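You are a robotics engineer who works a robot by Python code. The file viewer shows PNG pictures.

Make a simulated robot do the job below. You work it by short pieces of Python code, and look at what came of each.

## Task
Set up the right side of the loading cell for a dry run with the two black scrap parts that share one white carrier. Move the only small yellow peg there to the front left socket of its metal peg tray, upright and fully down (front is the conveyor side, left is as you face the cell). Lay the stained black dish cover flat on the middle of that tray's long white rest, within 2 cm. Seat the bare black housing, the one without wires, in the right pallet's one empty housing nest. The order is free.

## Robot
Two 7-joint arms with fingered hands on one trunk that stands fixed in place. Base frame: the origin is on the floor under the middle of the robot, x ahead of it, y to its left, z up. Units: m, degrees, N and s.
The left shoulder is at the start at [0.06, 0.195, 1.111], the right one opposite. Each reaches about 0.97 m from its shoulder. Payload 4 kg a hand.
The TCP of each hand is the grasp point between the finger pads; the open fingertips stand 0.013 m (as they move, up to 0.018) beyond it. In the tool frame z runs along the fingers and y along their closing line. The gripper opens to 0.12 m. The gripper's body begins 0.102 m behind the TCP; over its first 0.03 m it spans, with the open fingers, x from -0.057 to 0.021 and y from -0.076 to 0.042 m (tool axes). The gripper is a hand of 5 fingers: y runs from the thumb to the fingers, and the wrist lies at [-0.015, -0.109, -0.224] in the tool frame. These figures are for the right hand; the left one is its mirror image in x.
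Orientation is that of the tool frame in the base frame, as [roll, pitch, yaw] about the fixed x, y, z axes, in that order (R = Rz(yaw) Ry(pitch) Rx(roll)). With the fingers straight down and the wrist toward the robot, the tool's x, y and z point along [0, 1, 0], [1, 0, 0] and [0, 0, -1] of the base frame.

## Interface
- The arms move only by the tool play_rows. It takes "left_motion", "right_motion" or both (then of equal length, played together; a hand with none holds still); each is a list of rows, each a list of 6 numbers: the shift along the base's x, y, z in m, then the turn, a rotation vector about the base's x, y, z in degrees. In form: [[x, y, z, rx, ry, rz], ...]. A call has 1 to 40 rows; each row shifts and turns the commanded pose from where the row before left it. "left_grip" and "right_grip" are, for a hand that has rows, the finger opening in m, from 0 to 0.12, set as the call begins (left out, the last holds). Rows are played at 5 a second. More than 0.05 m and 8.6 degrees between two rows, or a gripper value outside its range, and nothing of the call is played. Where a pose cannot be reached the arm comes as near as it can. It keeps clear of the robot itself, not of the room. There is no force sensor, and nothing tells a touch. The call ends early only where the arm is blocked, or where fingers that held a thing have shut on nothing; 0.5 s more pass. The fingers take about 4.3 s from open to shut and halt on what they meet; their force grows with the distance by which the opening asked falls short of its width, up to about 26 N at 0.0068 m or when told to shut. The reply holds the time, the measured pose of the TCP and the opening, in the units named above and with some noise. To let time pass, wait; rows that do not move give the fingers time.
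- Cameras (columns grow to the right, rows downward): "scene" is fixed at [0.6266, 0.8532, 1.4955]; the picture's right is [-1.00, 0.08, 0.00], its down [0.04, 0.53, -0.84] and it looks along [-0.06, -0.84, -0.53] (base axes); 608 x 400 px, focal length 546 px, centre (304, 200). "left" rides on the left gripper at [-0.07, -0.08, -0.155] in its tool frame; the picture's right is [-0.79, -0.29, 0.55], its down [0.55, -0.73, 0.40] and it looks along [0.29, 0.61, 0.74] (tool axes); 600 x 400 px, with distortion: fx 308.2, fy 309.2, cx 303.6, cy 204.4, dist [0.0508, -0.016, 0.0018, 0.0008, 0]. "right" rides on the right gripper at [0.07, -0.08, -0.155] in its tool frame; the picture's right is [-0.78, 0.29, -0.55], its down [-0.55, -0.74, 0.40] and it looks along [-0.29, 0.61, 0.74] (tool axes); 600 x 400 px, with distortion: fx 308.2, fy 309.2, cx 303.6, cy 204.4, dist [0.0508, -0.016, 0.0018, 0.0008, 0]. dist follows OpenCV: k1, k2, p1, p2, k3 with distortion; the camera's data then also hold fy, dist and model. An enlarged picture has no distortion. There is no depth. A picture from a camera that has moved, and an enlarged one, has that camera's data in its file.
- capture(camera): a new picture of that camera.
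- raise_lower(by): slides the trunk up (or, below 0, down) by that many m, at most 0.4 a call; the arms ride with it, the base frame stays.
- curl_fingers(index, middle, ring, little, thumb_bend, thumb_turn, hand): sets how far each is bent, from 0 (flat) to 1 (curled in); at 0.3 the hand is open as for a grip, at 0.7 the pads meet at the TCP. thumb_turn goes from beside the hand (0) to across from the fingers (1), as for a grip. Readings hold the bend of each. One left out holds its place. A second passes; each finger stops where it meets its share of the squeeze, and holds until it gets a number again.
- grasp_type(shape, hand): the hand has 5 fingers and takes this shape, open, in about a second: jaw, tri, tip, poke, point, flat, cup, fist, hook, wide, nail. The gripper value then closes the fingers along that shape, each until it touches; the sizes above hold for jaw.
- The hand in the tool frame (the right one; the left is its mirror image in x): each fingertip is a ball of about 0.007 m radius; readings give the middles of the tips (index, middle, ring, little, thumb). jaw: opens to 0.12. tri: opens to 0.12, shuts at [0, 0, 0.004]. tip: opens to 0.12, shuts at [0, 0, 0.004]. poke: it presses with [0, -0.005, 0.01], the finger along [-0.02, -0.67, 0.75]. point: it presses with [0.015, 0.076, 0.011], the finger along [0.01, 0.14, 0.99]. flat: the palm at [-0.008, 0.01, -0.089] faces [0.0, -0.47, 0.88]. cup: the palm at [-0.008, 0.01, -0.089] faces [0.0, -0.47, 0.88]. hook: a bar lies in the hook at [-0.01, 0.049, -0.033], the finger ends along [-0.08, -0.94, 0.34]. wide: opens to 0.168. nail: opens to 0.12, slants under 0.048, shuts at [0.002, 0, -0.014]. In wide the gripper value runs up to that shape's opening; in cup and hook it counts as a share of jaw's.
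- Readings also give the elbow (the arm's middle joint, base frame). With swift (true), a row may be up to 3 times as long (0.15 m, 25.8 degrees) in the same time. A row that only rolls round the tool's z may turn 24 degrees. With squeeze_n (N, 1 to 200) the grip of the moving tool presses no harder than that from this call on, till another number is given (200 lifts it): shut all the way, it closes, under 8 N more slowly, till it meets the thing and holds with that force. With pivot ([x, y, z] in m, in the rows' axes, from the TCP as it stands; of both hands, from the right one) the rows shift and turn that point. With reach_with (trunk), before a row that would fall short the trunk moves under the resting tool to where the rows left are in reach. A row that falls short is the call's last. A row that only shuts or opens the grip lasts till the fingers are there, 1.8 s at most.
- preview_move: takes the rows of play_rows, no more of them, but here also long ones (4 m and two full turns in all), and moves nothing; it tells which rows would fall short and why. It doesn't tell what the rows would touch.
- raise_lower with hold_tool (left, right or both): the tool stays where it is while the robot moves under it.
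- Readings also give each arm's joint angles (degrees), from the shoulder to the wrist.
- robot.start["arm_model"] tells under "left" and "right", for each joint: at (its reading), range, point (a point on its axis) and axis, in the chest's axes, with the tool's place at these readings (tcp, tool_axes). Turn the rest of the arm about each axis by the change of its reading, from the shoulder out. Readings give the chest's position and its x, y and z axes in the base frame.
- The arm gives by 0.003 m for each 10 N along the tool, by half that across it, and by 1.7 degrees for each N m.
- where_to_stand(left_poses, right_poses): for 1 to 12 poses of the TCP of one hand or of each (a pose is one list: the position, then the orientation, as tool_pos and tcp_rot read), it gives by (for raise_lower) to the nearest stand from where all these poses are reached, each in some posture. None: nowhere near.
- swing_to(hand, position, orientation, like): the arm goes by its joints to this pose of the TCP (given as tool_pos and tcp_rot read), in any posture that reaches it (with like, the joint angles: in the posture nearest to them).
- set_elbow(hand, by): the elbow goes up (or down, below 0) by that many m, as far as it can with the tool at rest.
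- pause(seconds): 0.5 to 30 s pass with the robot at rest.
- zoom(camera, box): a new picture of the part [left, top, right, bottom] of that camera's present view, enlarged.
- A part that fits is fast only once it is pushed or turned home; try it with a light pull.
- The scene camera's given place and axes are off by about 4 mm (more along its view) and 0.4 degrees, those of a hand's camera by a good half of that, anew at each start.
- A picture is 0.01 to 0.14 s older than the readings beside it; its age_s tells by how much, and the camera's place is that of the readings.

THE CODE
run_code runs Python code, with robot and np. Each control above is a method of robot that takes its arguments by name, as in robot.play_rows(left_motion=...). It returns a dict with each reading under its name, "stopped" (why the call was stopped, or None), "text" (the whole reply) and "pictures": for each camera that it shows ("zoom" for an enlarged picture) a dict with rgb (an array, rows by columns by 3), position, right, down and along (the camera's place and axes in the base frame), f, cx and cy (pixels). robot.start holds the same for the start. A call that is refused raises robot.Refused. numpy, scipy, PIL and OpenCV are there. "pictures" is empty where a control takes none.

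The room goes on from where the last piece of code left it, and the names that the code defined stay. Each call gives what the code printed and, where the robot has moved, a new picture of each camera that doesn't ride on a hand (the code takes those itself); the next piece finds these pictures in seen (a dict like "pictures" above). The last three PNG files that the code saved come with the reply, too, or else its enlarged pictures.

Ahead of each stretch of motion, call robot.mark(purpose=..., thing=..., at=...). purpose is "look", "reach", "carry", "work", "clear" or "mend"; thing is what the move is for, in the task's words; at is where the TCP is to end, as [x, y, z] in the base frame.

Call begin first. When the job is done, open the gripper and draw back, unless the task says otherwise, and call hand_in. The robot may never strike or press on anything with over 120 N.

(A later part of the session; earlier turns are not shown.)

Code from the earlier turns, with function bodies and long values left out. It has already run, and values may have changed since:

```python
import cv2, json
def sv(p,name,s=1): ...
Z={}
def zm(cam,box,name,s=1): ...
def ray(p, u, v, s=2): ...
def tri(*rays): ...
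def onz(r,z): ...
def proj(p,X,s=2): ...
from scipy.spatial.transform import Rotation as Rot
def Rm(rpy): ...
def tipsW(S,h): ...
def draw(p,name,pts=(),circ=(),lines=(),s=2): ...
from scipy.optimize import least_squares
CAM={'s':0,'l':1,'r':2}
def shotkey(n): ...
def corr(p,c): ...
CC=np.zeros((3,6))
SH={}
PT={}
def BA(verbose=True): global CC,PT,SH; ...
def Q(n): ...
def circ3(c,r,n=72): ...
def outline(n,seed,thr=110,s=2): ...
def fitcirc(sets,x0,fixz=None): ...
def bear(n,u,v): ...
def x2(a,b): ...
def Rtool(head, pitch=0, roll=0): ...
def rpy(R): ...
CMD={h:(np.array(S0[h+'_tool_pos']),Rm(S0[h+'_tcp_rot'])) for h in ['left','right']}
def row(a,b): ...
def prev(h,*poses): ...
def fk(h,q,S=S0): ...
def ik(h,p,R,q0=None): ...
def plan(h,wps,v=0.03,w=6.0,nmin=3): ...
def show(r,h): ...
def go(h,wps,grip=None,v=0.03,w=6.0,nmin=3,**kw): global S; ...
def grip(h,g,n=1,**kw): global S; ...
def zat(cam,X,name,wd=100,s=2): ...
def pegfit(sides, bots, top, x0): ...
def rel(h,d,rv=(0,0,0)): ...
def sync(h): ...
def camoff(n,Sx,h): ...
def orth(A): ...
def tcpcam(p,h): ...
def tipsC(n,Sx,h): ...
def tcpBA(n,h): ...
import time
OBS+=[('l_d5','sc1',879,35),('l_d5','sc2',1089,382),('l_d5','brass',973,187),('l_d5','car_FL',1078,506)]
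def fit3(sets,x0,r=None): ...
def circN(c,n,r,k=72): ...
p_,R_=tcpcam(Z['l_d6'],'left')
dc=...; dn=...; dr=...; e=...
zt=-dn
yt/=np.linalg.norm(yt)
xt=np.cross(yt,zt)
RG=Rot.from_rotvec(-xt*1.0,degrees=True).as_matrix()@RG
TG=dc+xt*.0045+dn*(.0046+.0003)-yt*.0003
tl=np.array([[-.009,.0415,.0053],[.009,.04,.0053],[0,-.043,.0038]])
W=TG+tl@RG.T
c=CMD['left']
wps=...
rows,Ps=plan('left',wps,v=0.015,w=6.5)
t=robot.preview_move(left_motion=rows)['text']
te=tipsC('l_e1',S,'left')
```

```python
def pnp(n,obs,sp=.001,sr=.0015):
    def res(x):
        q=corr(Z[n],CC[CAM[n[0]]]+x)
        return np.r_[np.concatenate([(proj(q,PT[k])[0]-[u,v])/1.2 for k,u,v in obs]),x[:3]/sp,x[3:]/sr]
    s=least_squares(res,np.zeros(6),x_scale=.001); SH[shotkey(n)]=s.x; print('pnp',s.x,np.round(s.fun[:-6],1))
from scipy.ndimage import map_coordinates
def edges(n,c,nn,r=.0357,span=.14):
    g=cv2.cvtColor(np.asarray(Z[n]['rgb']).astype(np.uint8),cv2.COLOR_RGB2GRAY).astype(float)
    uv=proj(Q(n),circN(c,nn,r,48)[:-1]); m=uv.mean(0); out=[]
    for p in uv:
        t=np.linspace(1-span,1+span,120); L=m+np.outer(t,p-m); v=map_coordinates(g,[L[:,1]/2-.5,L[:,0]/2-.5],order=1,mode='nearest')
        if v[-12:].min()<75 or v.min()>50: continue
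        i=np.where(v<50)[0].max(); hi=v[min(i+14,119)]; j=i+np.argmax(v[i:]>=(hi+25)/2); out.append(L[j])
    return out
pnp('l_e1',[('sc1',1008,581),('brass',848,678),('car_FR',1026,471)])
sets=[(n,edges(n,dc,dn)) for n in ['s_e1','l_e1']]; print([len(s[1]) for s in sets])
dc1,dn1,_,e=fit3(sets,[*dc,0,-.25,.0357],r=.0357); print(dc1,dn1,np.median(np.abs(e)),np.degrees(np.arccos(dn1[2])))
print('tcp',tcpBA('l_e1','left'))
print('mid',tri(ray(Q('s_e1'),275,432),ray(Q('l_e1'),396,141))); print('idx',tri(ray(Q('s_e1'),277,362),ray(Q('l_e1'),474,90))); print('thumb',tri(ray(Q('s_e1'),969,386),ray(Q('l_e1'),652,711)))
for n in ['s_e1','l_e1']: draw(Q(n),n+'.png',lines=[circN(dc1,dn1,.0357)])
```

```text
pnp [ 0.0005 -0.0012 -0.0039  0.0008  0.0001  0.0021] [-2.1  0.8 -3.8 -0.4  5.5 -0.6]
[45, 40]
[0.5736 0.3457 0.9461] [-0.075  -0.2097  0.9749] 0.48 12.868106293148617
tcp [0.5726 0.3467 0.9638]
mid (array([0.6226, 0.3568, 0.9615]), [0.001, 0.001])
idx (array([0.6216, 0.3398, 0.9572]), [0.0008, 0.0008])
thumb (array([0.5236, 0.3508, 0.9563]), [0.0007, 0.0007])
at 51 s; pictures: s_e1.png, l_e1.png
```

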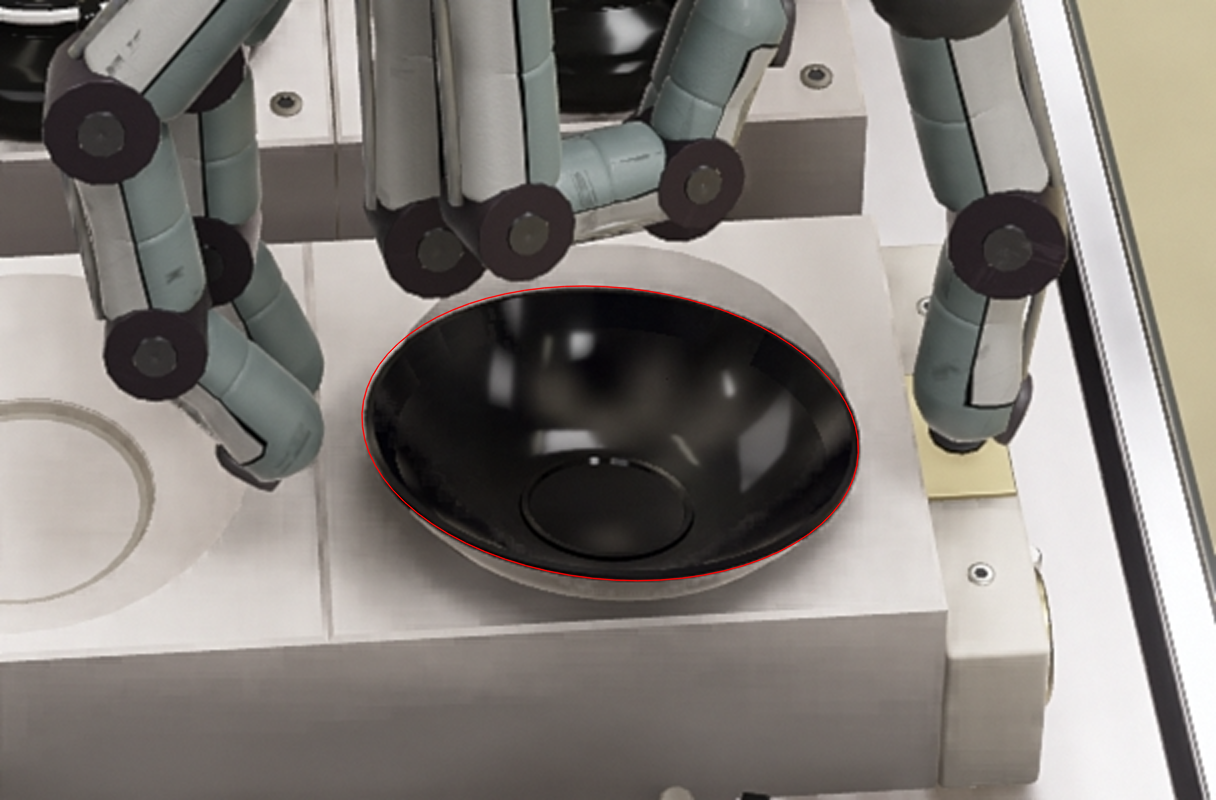

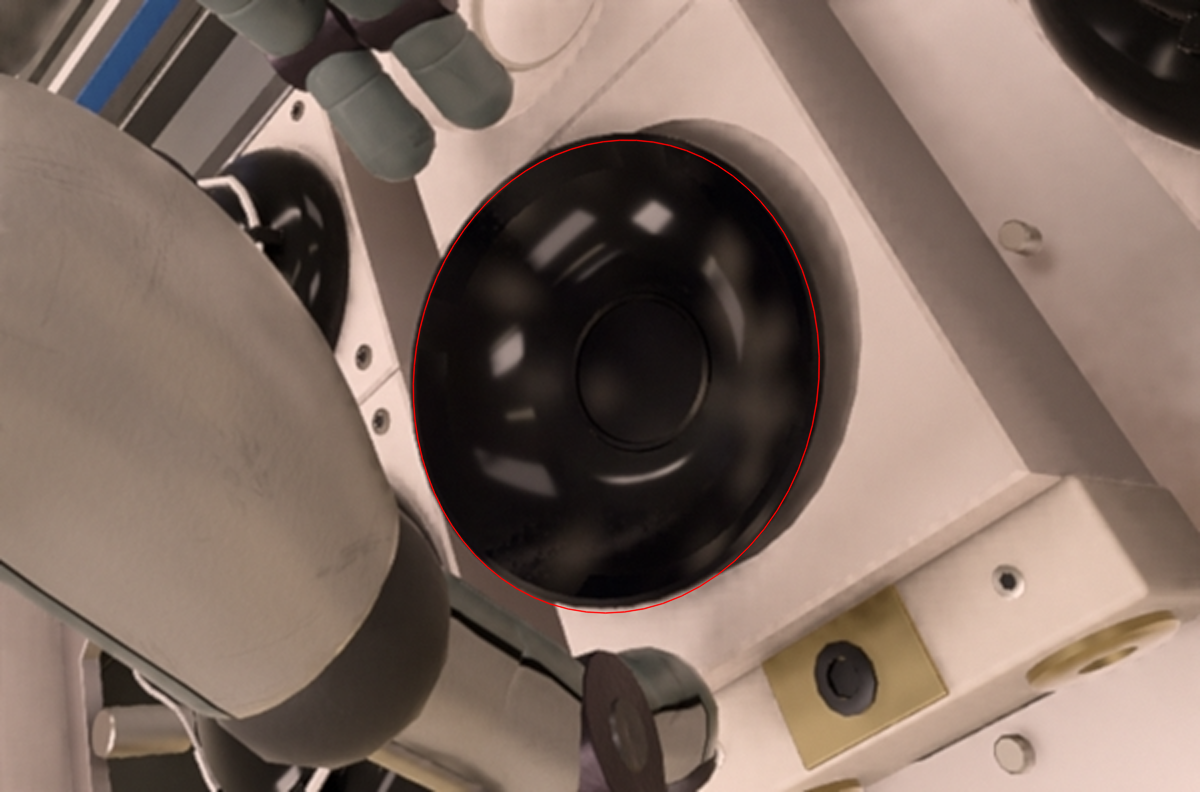

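```python
for k,a,b in [('q1',(145,768),(235,293)),('q2',(602,740),(308,475)),('q3',(698,734),(326,518))]:
    PT[k],e=tri(ray(Q('s_carrier'),*a),ray(Q('l_carrier'),*b)); print(k,PT[k],e)
pnp('l_e1',[('sc1',1008,581),('q1',297,110),('q2',363,357),('q3',380,421),('brass',845,677)],sp=.0015,sr=.002)
print(proj(Q('l_e1'),PT['car_FR']))
sets=[(n,edges(n,dc1,dn1)) for n in ['s_e1','l_e1']]
dc1,dn1,rr,e=fit3(sets,[*dc,0,-.25,.0357]); print(dc1,dn1,rr,np.median(np.abs(e)),np.degrees(np.arccos(dn1[2])))
print('scene only',fit3(sets[:1],[*dc,0,-.25,.0357],r=.0357)[:2])
print('tcp',tcpBA('l_e1','left'))
print('mid',tri(ray(Q('s_e1'),275,432),ray(Q('l_e1'),396,141))); print('idx',tri(ray(Q('s_e1'),277,362),ray(Q('l_e1'),474,90))); print('thumb',tri(ray(Q('s_e1'),969,386),ray(Q('l_e1'),652,711)))
print('bot',tri(ray(Q('s_e1'),607,508),ray(Q('l_e1'),642,372)))
for n in ['s_e1','l_e1']: draw(Q(n),n+'.png',lines=[circN(dc1,dn1,rr)])
```

```text
q1 [0.6867 0.412  0.9316] [0.0002, 0.0002]
q2 [0.6168 0.4119 0.9319] [0.0001, 0.0001]
q3 [0.602  0.4118 0.9318] [0.0, 0.0]
pnp [ 0.0008 -0.0005 -0.0021 -0.0018 -0.001  -0.0012] [ 0.8 -0.3  0.3 -0.2 -0.9  0.7 -0.1  0.6 -0.4 -0.5]
[[1037.1024  467.7515]]
[0.5735 0.3457 0.9459] [-0.0647 -0.2166  0.9741] 0.03596201313253427 0.125 13.063802013818291
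scene only (array([0.5732, 0.3455, 0.9456]), array([-0.0614, -0.21  ,  0.9758]))
tcp [0.5728 0.3482 0.9623]
mid (array([0.6221, 0.3572, 0.9613]), [0.0004, 0.0004])
idx (array([0.6211, 0.3403, 0.9571]), [0.0002, 0.0002])
thumb (array([0.5235, 0.3507, 0.9562]), [0.0006, 0.0006])
bot (array([0.5741, 0.3483, 0.9322]), [0.0, 0.0])
at 51 s; pictures: s_e1.png, l_e1.png
```

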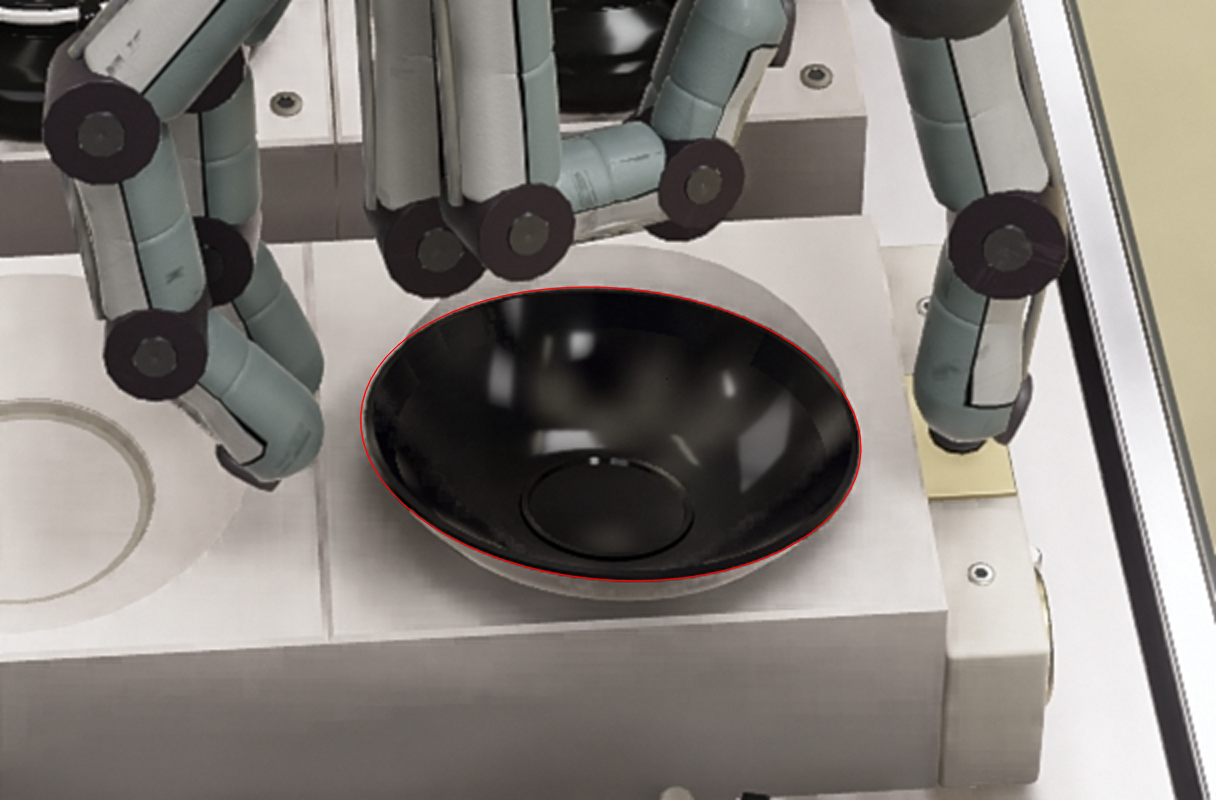

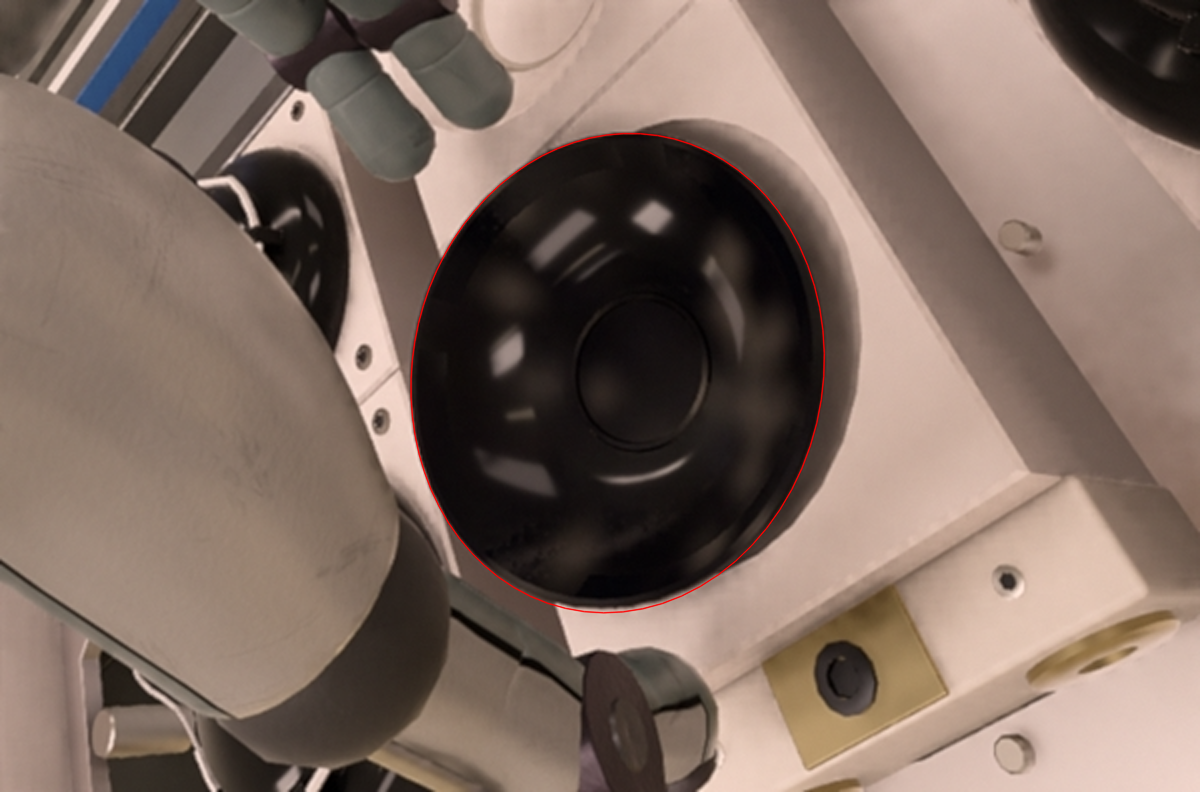

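```python
dc=np.array([.5735,.3456,.9458]); dn=np.array([-.056,-.21,.976]); dn/=np.linalg.norm(dn)
hd=np.radians(-8.5)
zt=-dn; yt=np.array([np.cos(hd),np.sin(hd),0]); yt-=zt*(yt@zt); yt/=np.linalg.norm(yt); xt=np.cross(yt,zt)
RG=np.stack([xt,yt,zt],1); RG=Rot.from_rotvec(-xt*.7,degrees=True).as_matrix()@RG
TG=dc+xt*.004+dn*(.0046+.0003)-yt*.0003
W=TG+tl@RG.T; print(TG,rpy(RG)); print(W,'above top',W[:,2]-.9388,'above rim plane',(W-dc)@dn)
d=TG-tcpBA('l_e1','left'); print(d)
robot.mark(purpose='mend',thing='stained black dish cover',at=[float(v) for v in TG])
go('left',[(CMD['left'][0]+d,RG)],v=0.004,w=3); SE2=S
zat('scene',[.5732,.345,.945],'s_e2',130); zat('left',[.565,.345,.945],'l_e2',300)
print(tcpcam(Z['l_e2'],'left')[0]); te=tipsC('l_e2',S,'left'); print(te)
print('scene only',fit3([('s_e2',edges('s_e2',dc,dn))],[*dc,0,-.25,.0357],r=.0357)[:2])
```

```text
[0.5735 0.3485 0.9514] [177.9049 -12.4774  81.5   ]
[[0.6135 0.3344 0.9458]
 [0.6147 0.3521 0.9496]
 [0.5313 0.356  0.9462]] above top [0.007  0.0108 0.0074] above rim plane [0.0001 0.0001 0.0006]
[ 0.0007  0.0003 -0.0108]
stopped: None t 52.0
 pos [0.5741, 0.3498, 0.9517] cmd [0.5736 0.3494 0.9506] roterr [ 0.1908 -0.2305  0.0553] w 0.0846
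 bend [0.42, 0.42, 0.95, 0.96, 0.42, 0.99] tips [[-0.0074, 0.049, 0.0054], [0.0095, 0.0498, 0.0056], [0.024, -0.0103, -0.0653], [0.0369, -0.0111, -0.0724], [0.0003, -0.0498, 0.0043]]
 q [-33.5, 24.2, -47.0, 122.8, -10.3, -4.6, -13.7] elbow [0.2167, 0.2331, 1.4293] chest [0.0024, -0.0009, 1.1106]
[[0.6218 0.3362 0.9467]
 [0.625  0.3524 0.9503]
 [0.5627 0.3607 1.0202]
 [0.5632 0.3718 1.0299]
 [0.5253 0.3587 0.9456]]
[0.5752 0.3492 0.953 ]
[[0.6229 0.3356 0.948 ]
 [0.6261 0.3518 0.9516]
 [0.5637 0.3602 1.0215]
 [0.5642 0.3712 1.0312]
 [0.5264 0.3582 0.9469]]
scene only (array([0.5732, 0.3456, 0.9458]), array([-0.0611, -0.2074,  0.9763]))
at 52 s; pictures: scene, s_e2.png, l_e2.png
```

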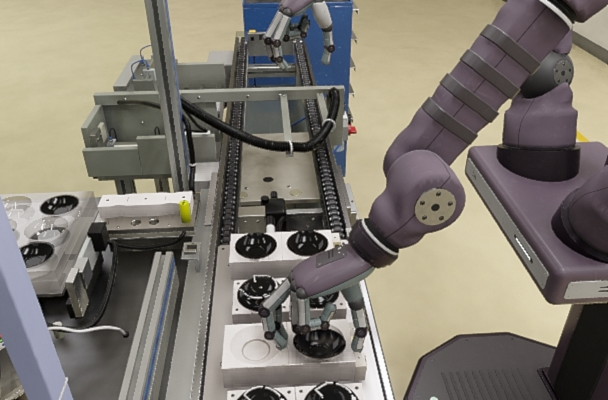

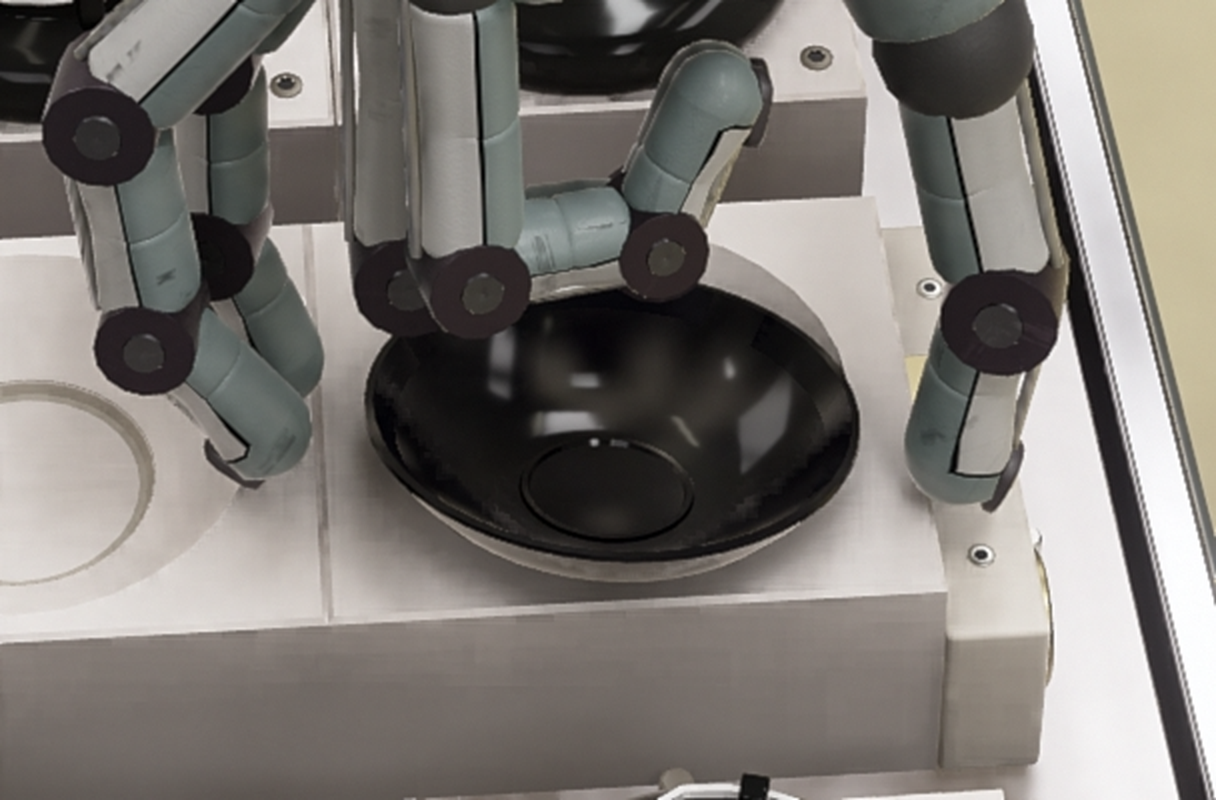

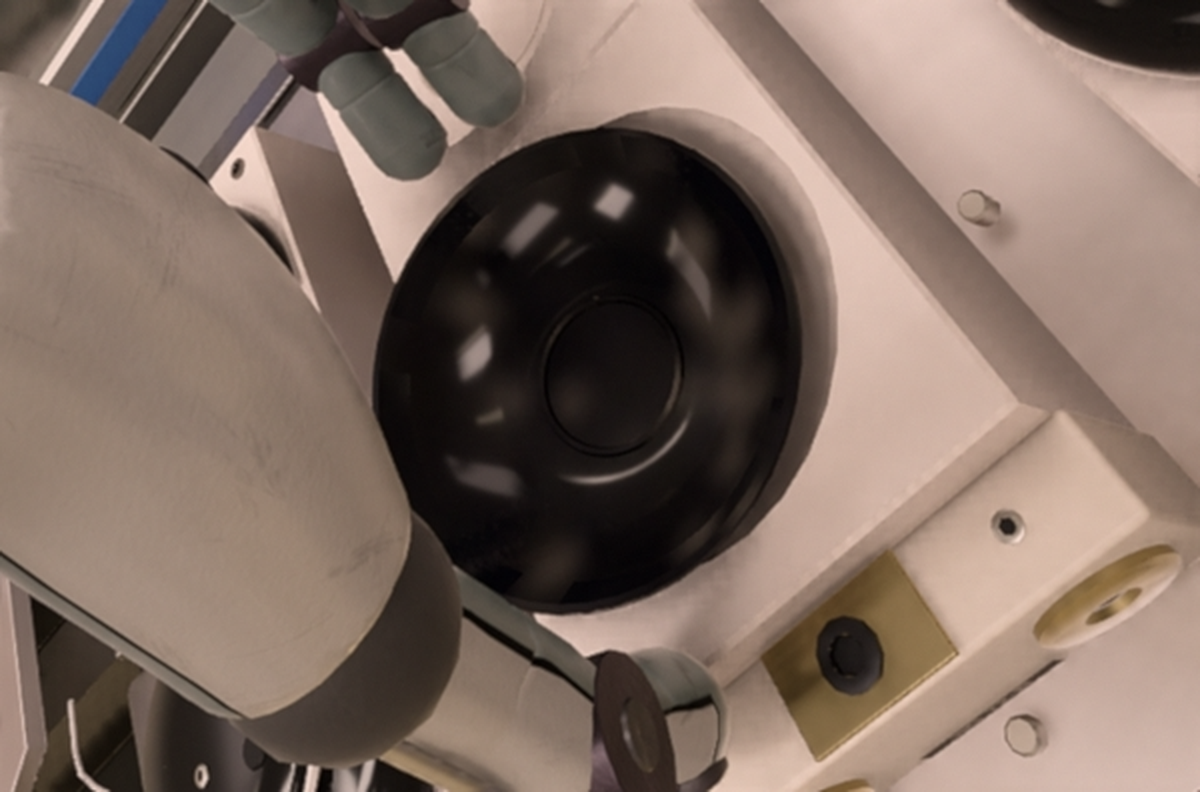

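```python
pnp('l_e2',[('sc1',1008,526),('q1',237,168),('brass',849,655)],sp=.0015,sr=.002)
print('tcp',tcpBA('l_e2','left'))
for k,a,b in [('mid',(263,430),(408,141)),('idx',(277,358),(485,89)),('thumb',(960,447),(663,712))]:
    X,e=tri(ray(Q('s_e2'),*a),ray(Q('l_e2'),*b)); print(k,X,e,'over plane',(X-dc)@dn,'over top',X[2]-.9388,'rad',np.linalg.norm(X-dc))
print(fit3([(n,edges(n,dc,dn)) for n in ['s_e2','l_e2']],[*dc,0,-.25,.0357])[:3])
```

```text
pnp [ 0.0014 -0.     -0.0006 -0.0016 -0.0009 -0.0015] [ 0.5  0.1 -0.5  0.9 -0.1 -0.6]
tcp [0.5741 0.3484 0.9524]
mid [0.6238 0.3508 0.9513] [0.0005, 0.0005] over plane 0.0014423673503604366 over top 0.012476818718990423 rad 0.05090653364796105
idx [0.6212 0.3341 0.9478] [0.0003, 0.0003] over plane 0.0016561924824020555 over top 0.008971005776191698 rad 0.049121123106270516
thumb [0.5252 0.3567 0.9467] [0.0007, 0.0007] over plane 0.0012898941390247455 over top 0.00794553234477613 rad 0.049549921040264455
(array([0.5734, 0.3454, 0.9458]), array([-0.0715, -0.2064,  0.9758]), np.float64(0.03587696892199389))
at 52 s; pictures: none, as the robot has not moved
```

```python
robot.mark(purpose='mend',thing='stained black dish cover',at=[float(v) for v in TG])
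dd=[-.0003,0,-.0013]
S=robot.play_rows(left_motion=[dd+[0,0,0]]+[[0]*6]*7,left_grip=0.0,squeeze_n=5); CMD['left']=rel('left',dd); show(S,'left'); SE3=S
zat('scene',[.5732,.345,.945],'s_e3',130); zat('left',[.565,.345,.945],'l_e3',300)
print(tcpcam(Z['l_e3'],'left')[0]); te=tipsC('l_e3',S,'left'); print(te)
print('scene only',fit3([('s_e3',edges('s_e3',dc,dn))],[*dc,0,-.25,.0357],r=.0357)[:2])
```

```text
stopped: None t 54.2
 pos [0.573, 0.3502, 0.9523] cmd [0.5733 0.3494 0.9493] roterr [ 0.2194 -0.0376 -0.0011] w 0.0664
 bend [0.46, 0.51, 1.0, 1.0, 0.47, 1.0] tips [[-0.0093, 0.0435, 0.0052], [0.009, 0.0353, 0.0049], [0.0237, -0.0075, -0.0753], [0.037, -0.0079, -0.0811], [-0.0005, -0.0423, 0.0041]]
 q [-33.7, 24.2, -47.2, 122.8, -10.3, -4.5, -13.7] elbow [0.2167, 0.2331, 1.4293] chest [0.0013, 0.0004, 1.111]
[[0.615  0.3356 0.9467]
 [0.6095 0.3544 0.9508]
 [0.5638 0.3583 1.0307]
 [0.565  0.3699 1.0392]
 [0.5315 0.3572 0.9467]]
[0.5735 0.3484 0.9526]
[[0.6155 0.3337 0.9473]
 [0.61   0.3526 0.9512]
 [0.5641 0.3567 1.0309]
 [0.5652 0.3684 1.0395]
 [0.532  0.3553 0.9469]]
scene only (array([0.5723, 0.3484, 0.9494]), array([-0.0088, -0.176 ,  0.9844]))
at 54 s; pictures: scene, s_e3.png, l_e3.png
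```

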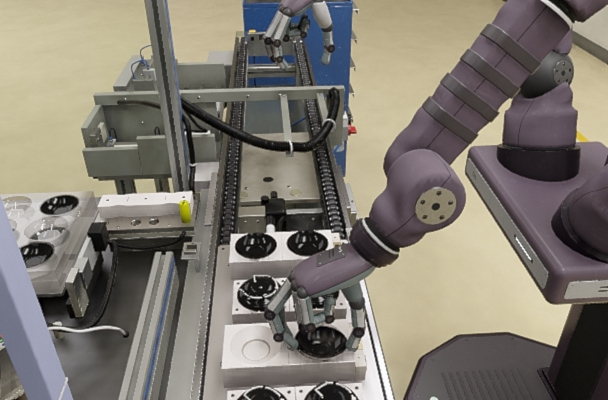

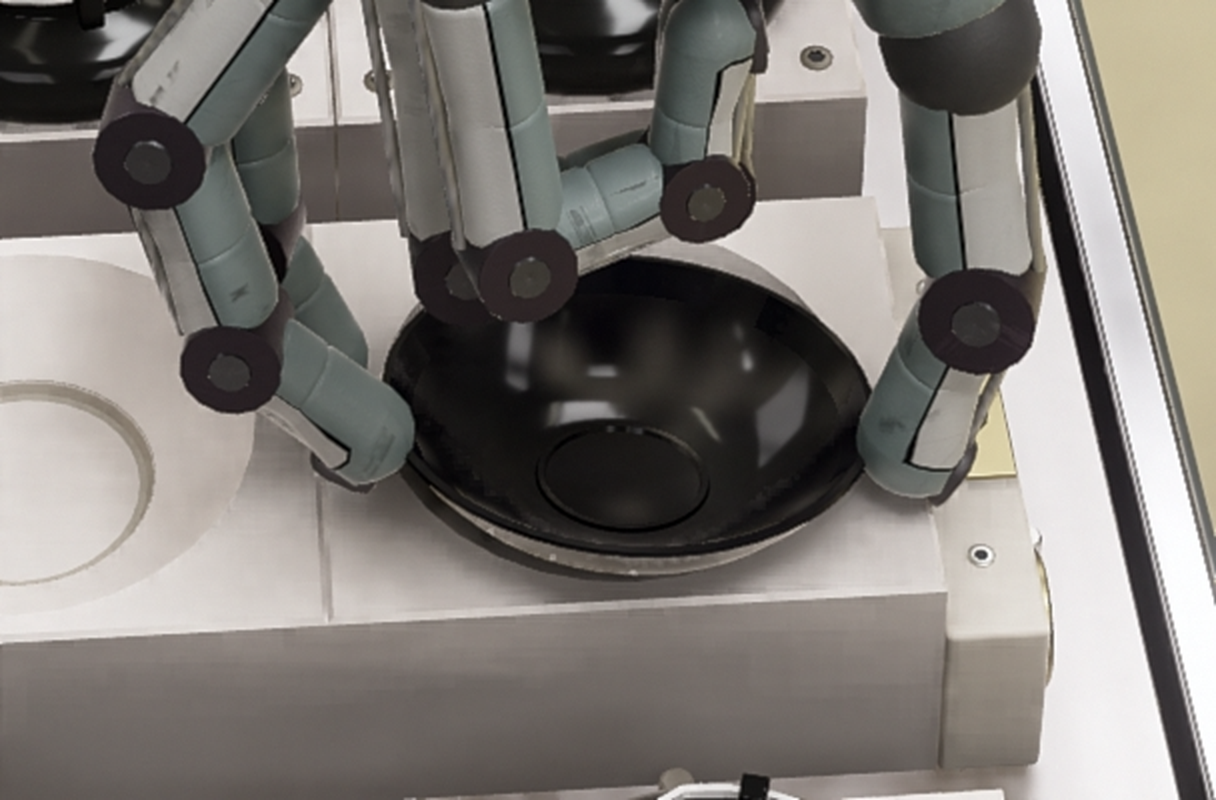

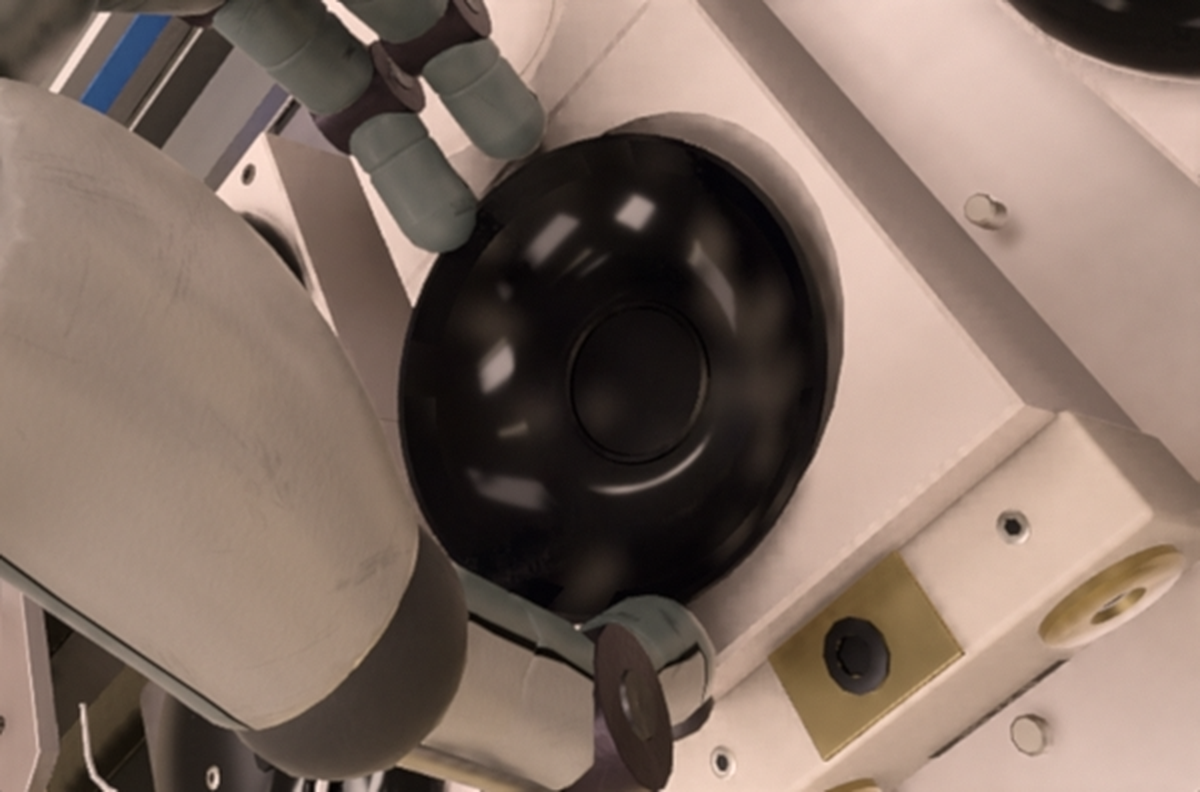

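```python
robot.mark(purpose='carry',thing='stained black dish cover',at=[.867,-.027,.972])
S=robot.play_rows(left_motion=[[0,0,.0009,0,0,0]]*6); CMD['left']=rel('left',[0,0,.0054]); show(S,'left'); SE4=S
zat('scene',[.5732,.345,.945],'s_e4',130); zat('left',[.565,.345,.948],'l_e4',300)
print(tcpcam(Z['l_e4'],'left')[0]); te=tipsC('l_e4',S,'left'); print(te)
c0=np.array([.571,.344,.948])
print(fit3([(n,edges(n,c0,dn)) for n in ['s_e4','l_e4']],[*c0,0,-.2,.0357])[:3])
```

```text
stopped: None t 56.1
 pos [0.5733, 0.3487, 0.9557] cmd [0.5733 0.3494 0.9547] roterr [ 0.3039 -0.1489 -0.0229] w 0.0568
 bend [0.49, 0.54, 1.0, 1.0, 0.51, 1.0] tips [[-0.0089, 0.0378, 0.0053], [0.0093, 0.0311, 0.004], [0.0238, -0.0063, -0.0767], [0.0367, -0.0081, -0.0816], [0.0008, -0.0374, 0.0045]]
 q [-34.7, 23.8, -48.0, 122.8, -10.2, -3.8, -13.8] elbow [0.2124, 0.2337, 1.4298] chest [0.0023, -0.0001, 1.1113]
[[0.6097 0.3353 0.95  ]
 [0.6056 0.3537 0.955 ]
 [0.5651 0.3563 1.0355]
 [0.5648 0.368  1.043 ]
 [0.5368 0.3563 0.9501]]
[0.5724 0.3488 0.9571]
[[0.6088 0.3355 0.9514]
 [0.6047 0.3538 0.9564]
 [0.5642 0.3565 1.0368]
 [0.5639 0.3682 1.0444]
 [0.5359 0.3564 0.9514]]
(array([0.571 , 0.3442, 0.9458]), array([-0.0333, -0.0519,  0.9981]), np.float64(0.03670924723214369))
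at 56 s; pictures: scene, s_e4.png, l_e4.png
```

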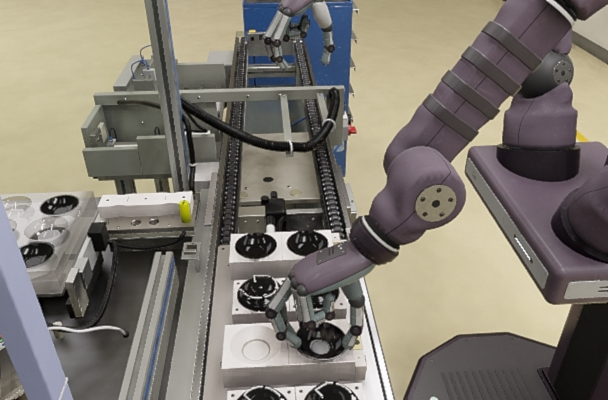

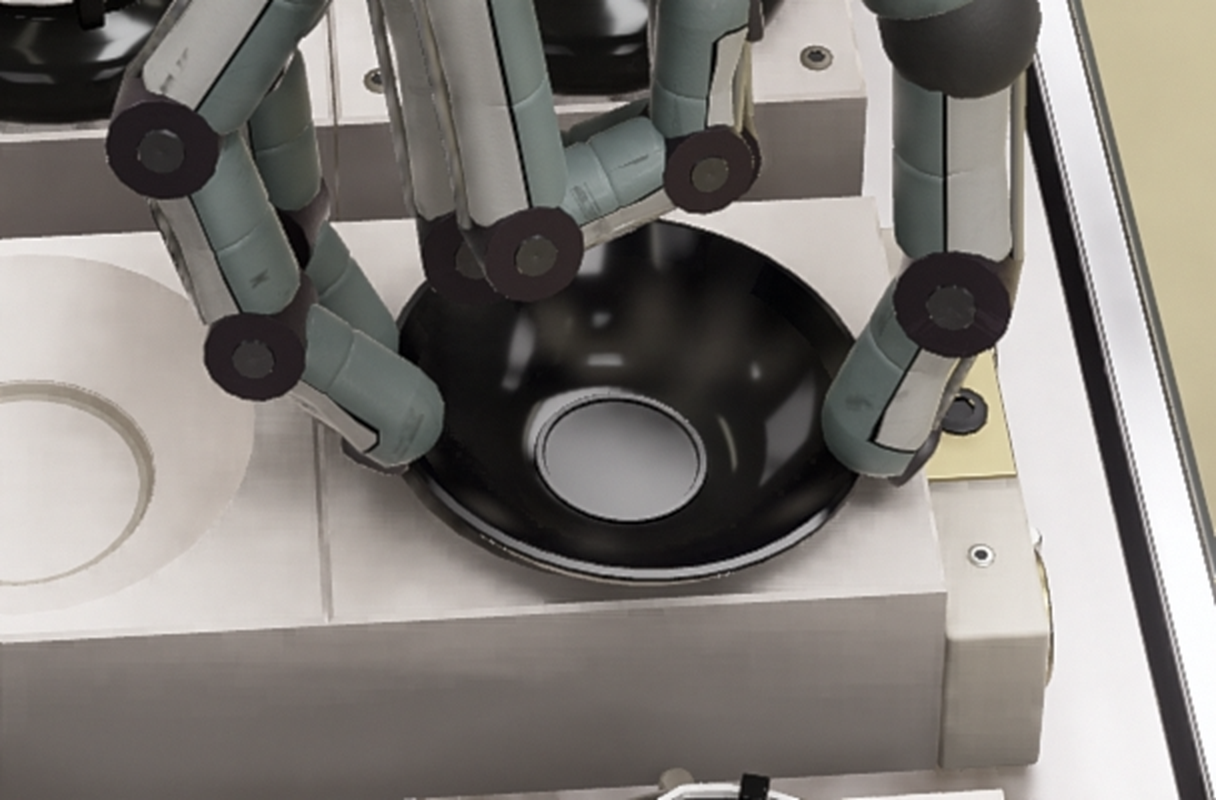

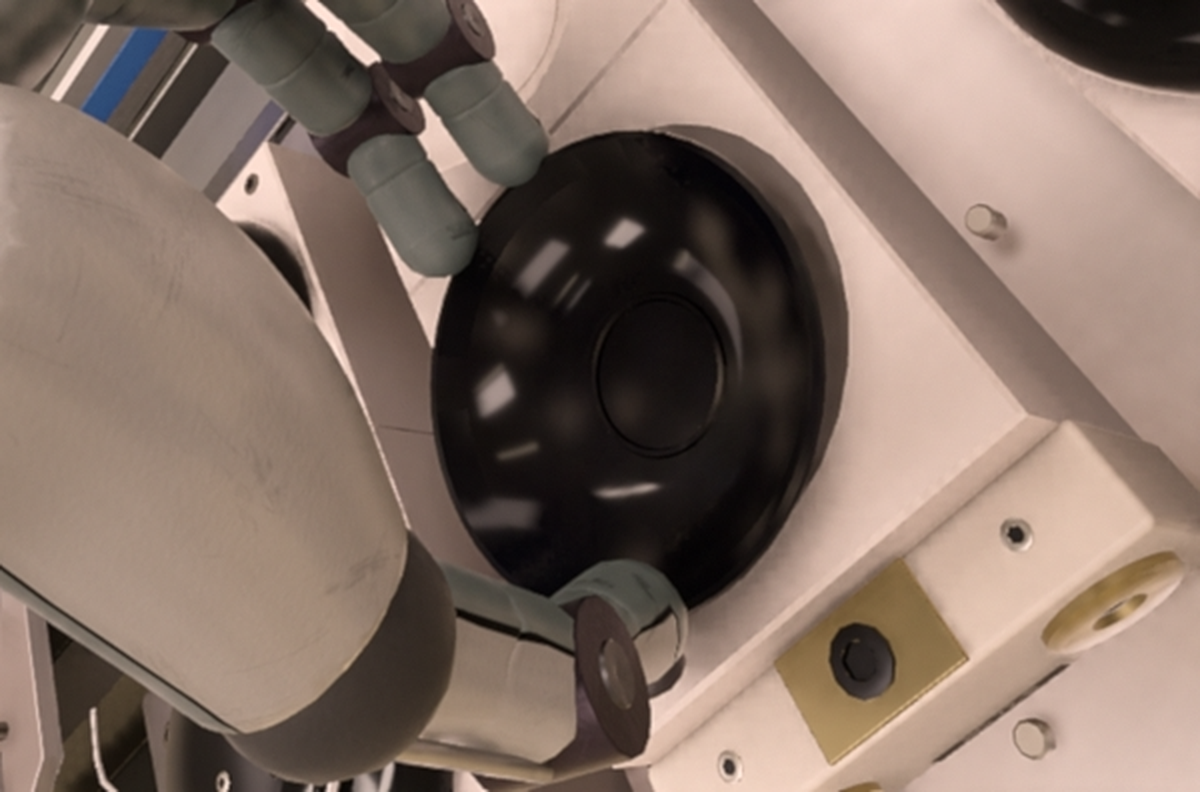

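```python
zat('scene',[.571,.345,.948],'s_e5',102); zat('left',te[4],'l_e5t',110); zat('left',(te[0]+te[1])/2,'l_e5f',110)
for n in ['s_e5','l_e5t','l_e5f']:
    im=(np.clip(Z[n]['rgb']/255.,0,1)**0.6*255).astype(np.uint8); q=Q(n); q['rgb']=im
    draw(q,n+'.png')
pnp('l_e4',[('sc1',1016,534),('q1',251,183),('brass',861,661),('sc2',731,766)],sp=.0015,sr=.002)
print('bot',tri(ray(Q('s_e4'),621,458),ray(Q('l_e4'),659,374)))
print(fit3([('s_e4',[(660,221),(740,243),(810,293),(640,582),(520,560),(440,503),(760,560),(830,512)]),('l_e4',[(640,130),(560,152),(720,162),(790,250),(824,360),(800,490),(740,575),(432,385),(450,490),(500,568),(440,320)])],[*c0,0,-.1,.0357]))
print('tcp',tcpBA('l_e4','left'))
for k,a,b in [('mid',(396,418),(440,238)),('idx',(356,343),(511,148)),('thumb',(878,420),(620,625))]:
    X,e=tri(ray(Q('s_e4'),*a),ray(Q('l_e4'),*b)); print(k,X,e)
```

```text
pnp [ 0.0009 -0.0012  0.0004 -0.0011 -0.0004 -0.001 ] [ 0.7  0.3 -0.2  0.9 -0.1 -1.  -0.5  0.2]
bot (array([0.5717, 0.3421, 0.9319]), [0.0002, 0.0002])
(array([0.5711, 0.3423, 0.9458]), array([-0.0824, -0.0125,  0.9965]), np.float64(0.03554196430752907), array([-0.19,  0.51, -0.05,  0.05,  0.72, -0.2 , -0.12, -0.17,  0.52, -0.22, -0.21, -0.6 ,  0.5 ,  0.27, -0.08,  0.16,  0.16, -0.34, -0.03]))
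tcp [0.573  0.3477 0.9565]
mid [0.605  0.3529 0.9545] [0.0004, 0.0004]
idx [0.6098 0.3348 0.9507] [0.0003, 0.0003]
thumb [0.537  0.3554 0.9518] [0.0006, 0.0006]
at 56 s; pictures: s_e5.png, l_e5t.png, l_e5f.png
```

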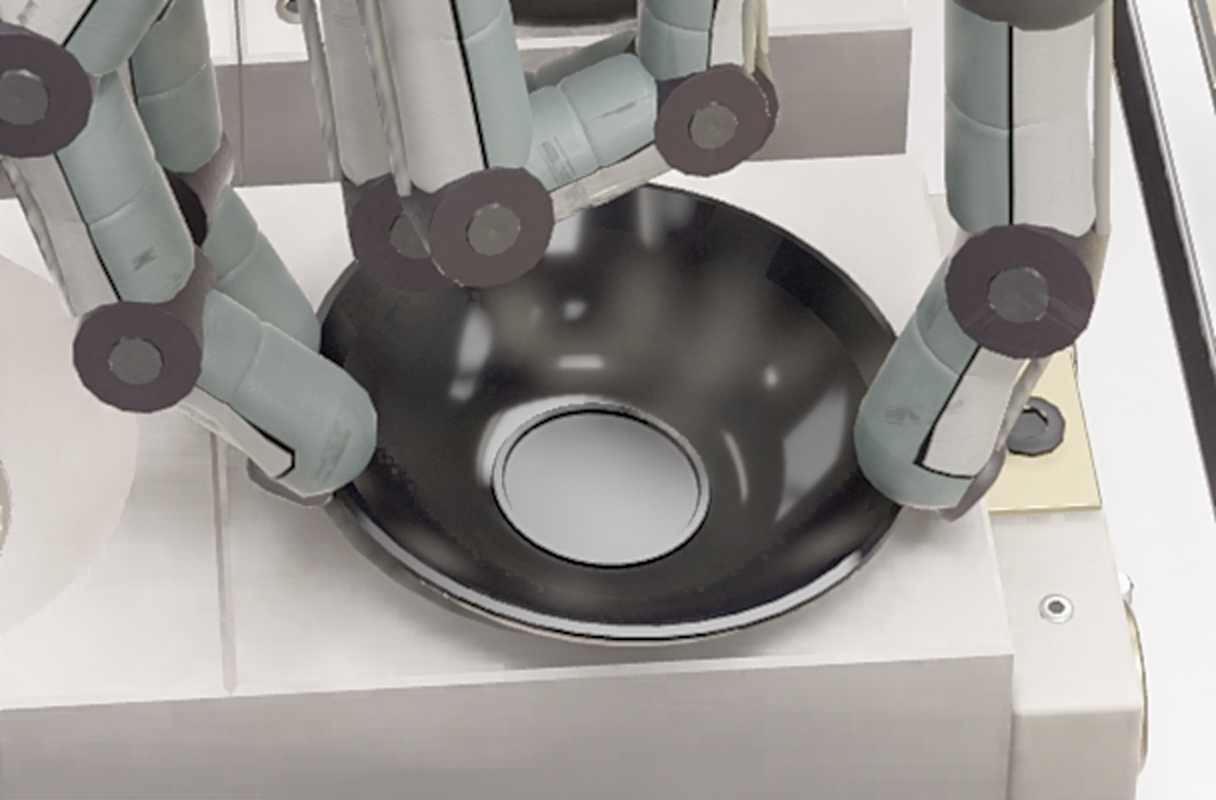

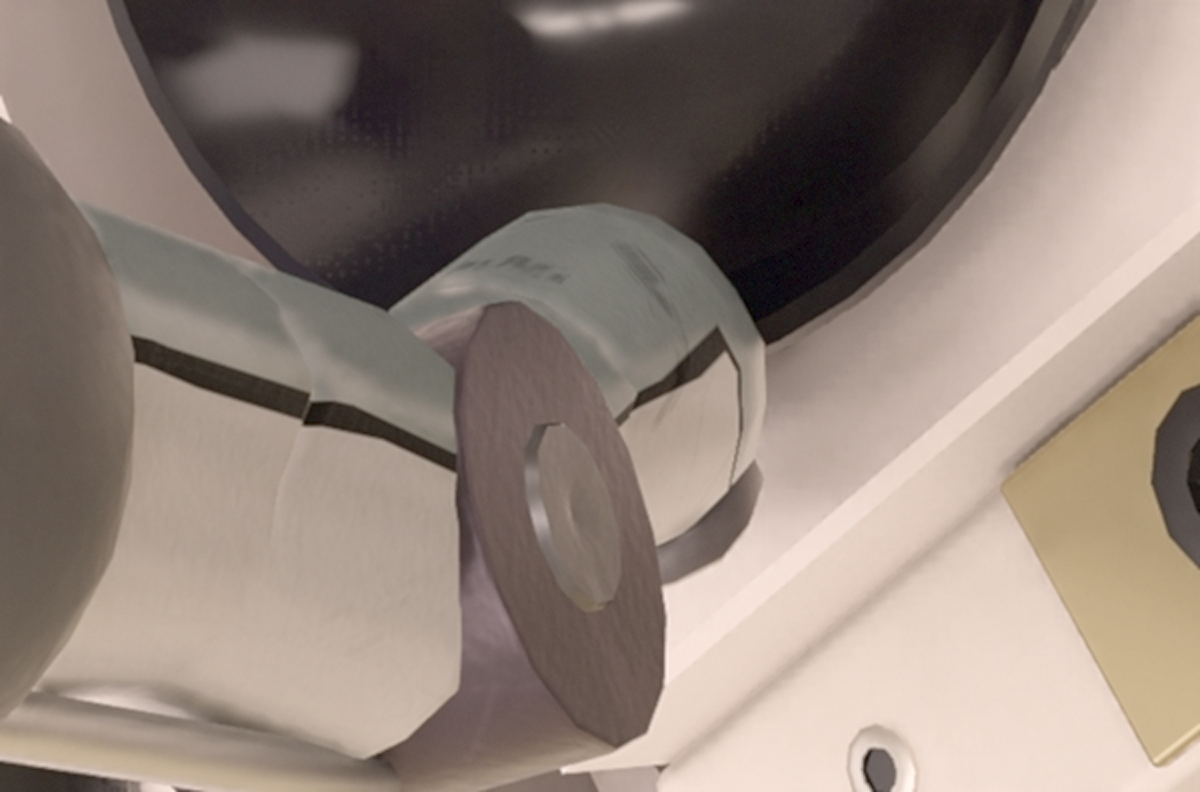

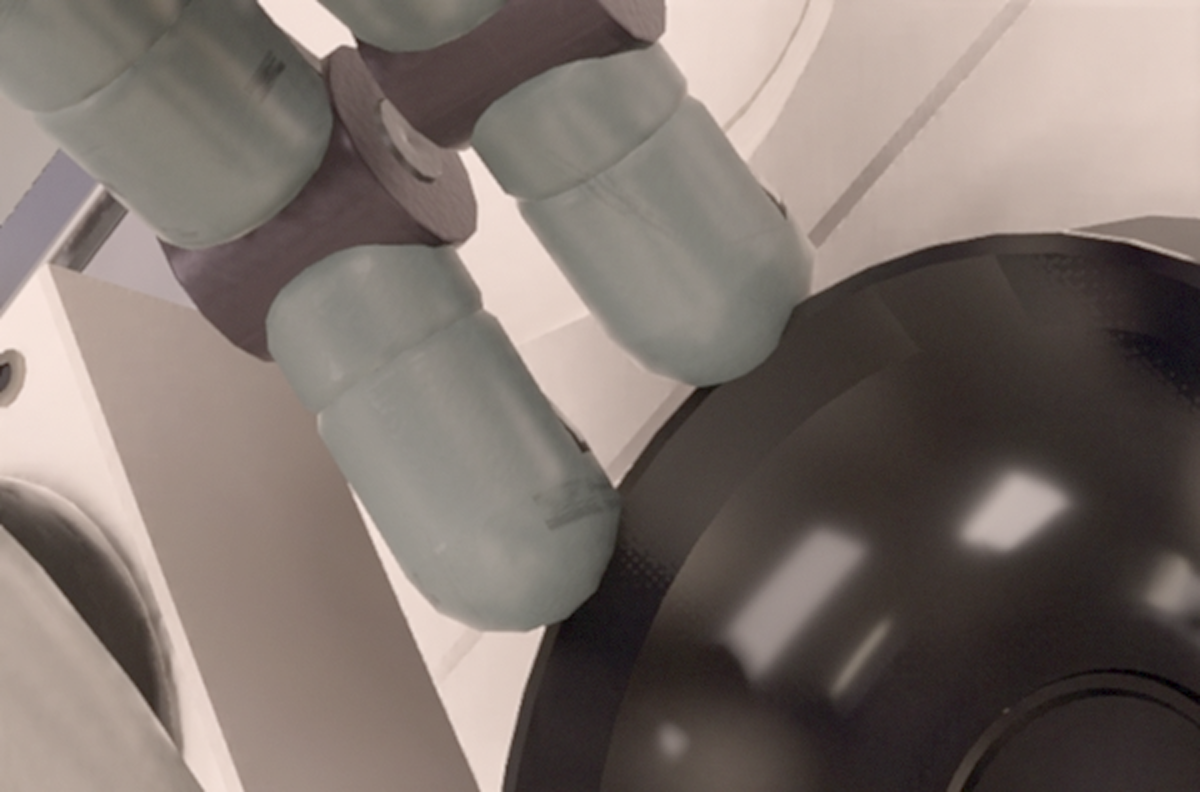

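```python
robot.mark(purpose='carry',thing='stained black dish cover',at=[.867,-.027,.972])
go('left',[rel('left',[0,0,.009])],v=0.002); SE5=S
zat('scene',[.5732,.345,.95],'s_e6',130); zat('left',[.565,.345,.957],'l_e6',300)
print(tcpcam(Z['l_e6'],'left')[0]); te=tipsC('l_e6',S,'left'); print(te)
```

```text
stopped: stopped in row 6 (left hand): the held thing left the tool; the commanded pose is now the measured one t 57.9
 pos [0.5732, 0.3493, 0.9633] cmd [0.5733 0.3494 0.9637] roterr [ 0.3039 -0.1489 -0.0229] w 0.0365
 bend [0.56, 0.6, 0.95, 0.96, 0.57, 1.0] tips [[-0.0099, 0.0278, 0.0042], [0.0093, 0.0218, 0.005], [0.0242, -0.01, -0.0652], [0.0371, -0.0107, -0.0733], [0.0, -0.0256, 0.0036]]
 q [-36.2, 23.0, -49.3, 122.5, -10.1, -2.5, -13.9] elbow [0.2048, 0.2351, 1.4313] chest [0.0022, -0.0001, 1.1112]
[[0.5995 0.3363 0.9581]
 [0.5964 0.3559 0.9613]
 [0.5622 0.3603 1.0318]
 [0.5628 0.3711 1.0425]
 [0.5482 0.3541 0.9588]]
time_s: 57.9
left_tool_pos: [0.5732, 0.3493, 0.9633]
left_tcp_rot: [177.8, -12.8, 81.5]
left_gripper_width: 0.0365
left_shape: tri
left_bend: [0.56, 0.6, 0.95, 0.96, 0.57, 1.0]
left_fingertips: [[-0.0099, 0.0278, 0.0042], [0.0093, 0.0218, 0.005], [0.0242, -0.01, -0.0652], [0.0371, -0.0107, -0.0733], [0.0, -0.0256, 0.0036]]
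left_joint angles: [-36.2, 23.0, -49.3, 122.5, -10.1, -2.5, -13.9]
left_elbow: [0.2048, 0.2351, 1.4313]
right_tool_pos: [0.5576, -0.1633, 1.1614]
right_tcp_rot: [179.9, 0.2, 101.8]
right_gripper_width: 0.0673
right_shape: tri
right_bend: [0.47, 0.47, 0.95, 0.96, 0.48, 1.0]
right_fingertips: [[0.0101, 0.0413, 0.0046], [-0.0079, 0.0423, 0.0051], [-0.0244, -0.0108, -0.0659], [-0.037, -0.0103, -0.074], [-0.0007, -0.042, 0.0044]]
right_joint angles: [-17.4, 1.7, 3.1, 115.1, -36.5, 36.8, 26.5]
right_elbow: [0.1024, -0.3007, 1.4461]
left joints allow a turn about the tool's z of: [10.0, -210.0]
trunk travel left (down, up): [-0.533, 0.057]
chest position: [0.0022, -0.0001, 1.1112]
chest axes: [[1.0, 0.0, -0.0016], [0.0, 1.0, -0.0001], [0.0016, 0.0001, 1.0]]
stopped in row 6 (left hand): the held thing left the tool; the commanded pose is now the measured one
[0.5739 0.3499 0.9625]
[[0.6002 0.3369 0.9572]
 [0.5971 0.3565 0.9604]
 [0.5631 0.3611 1.031 ]
 [0.5637 0.372  1.0417]
 [0.5489 0.3547 0.9581]]
at 59 s; pictures: scene, s_e6.png, l_e6.png
```

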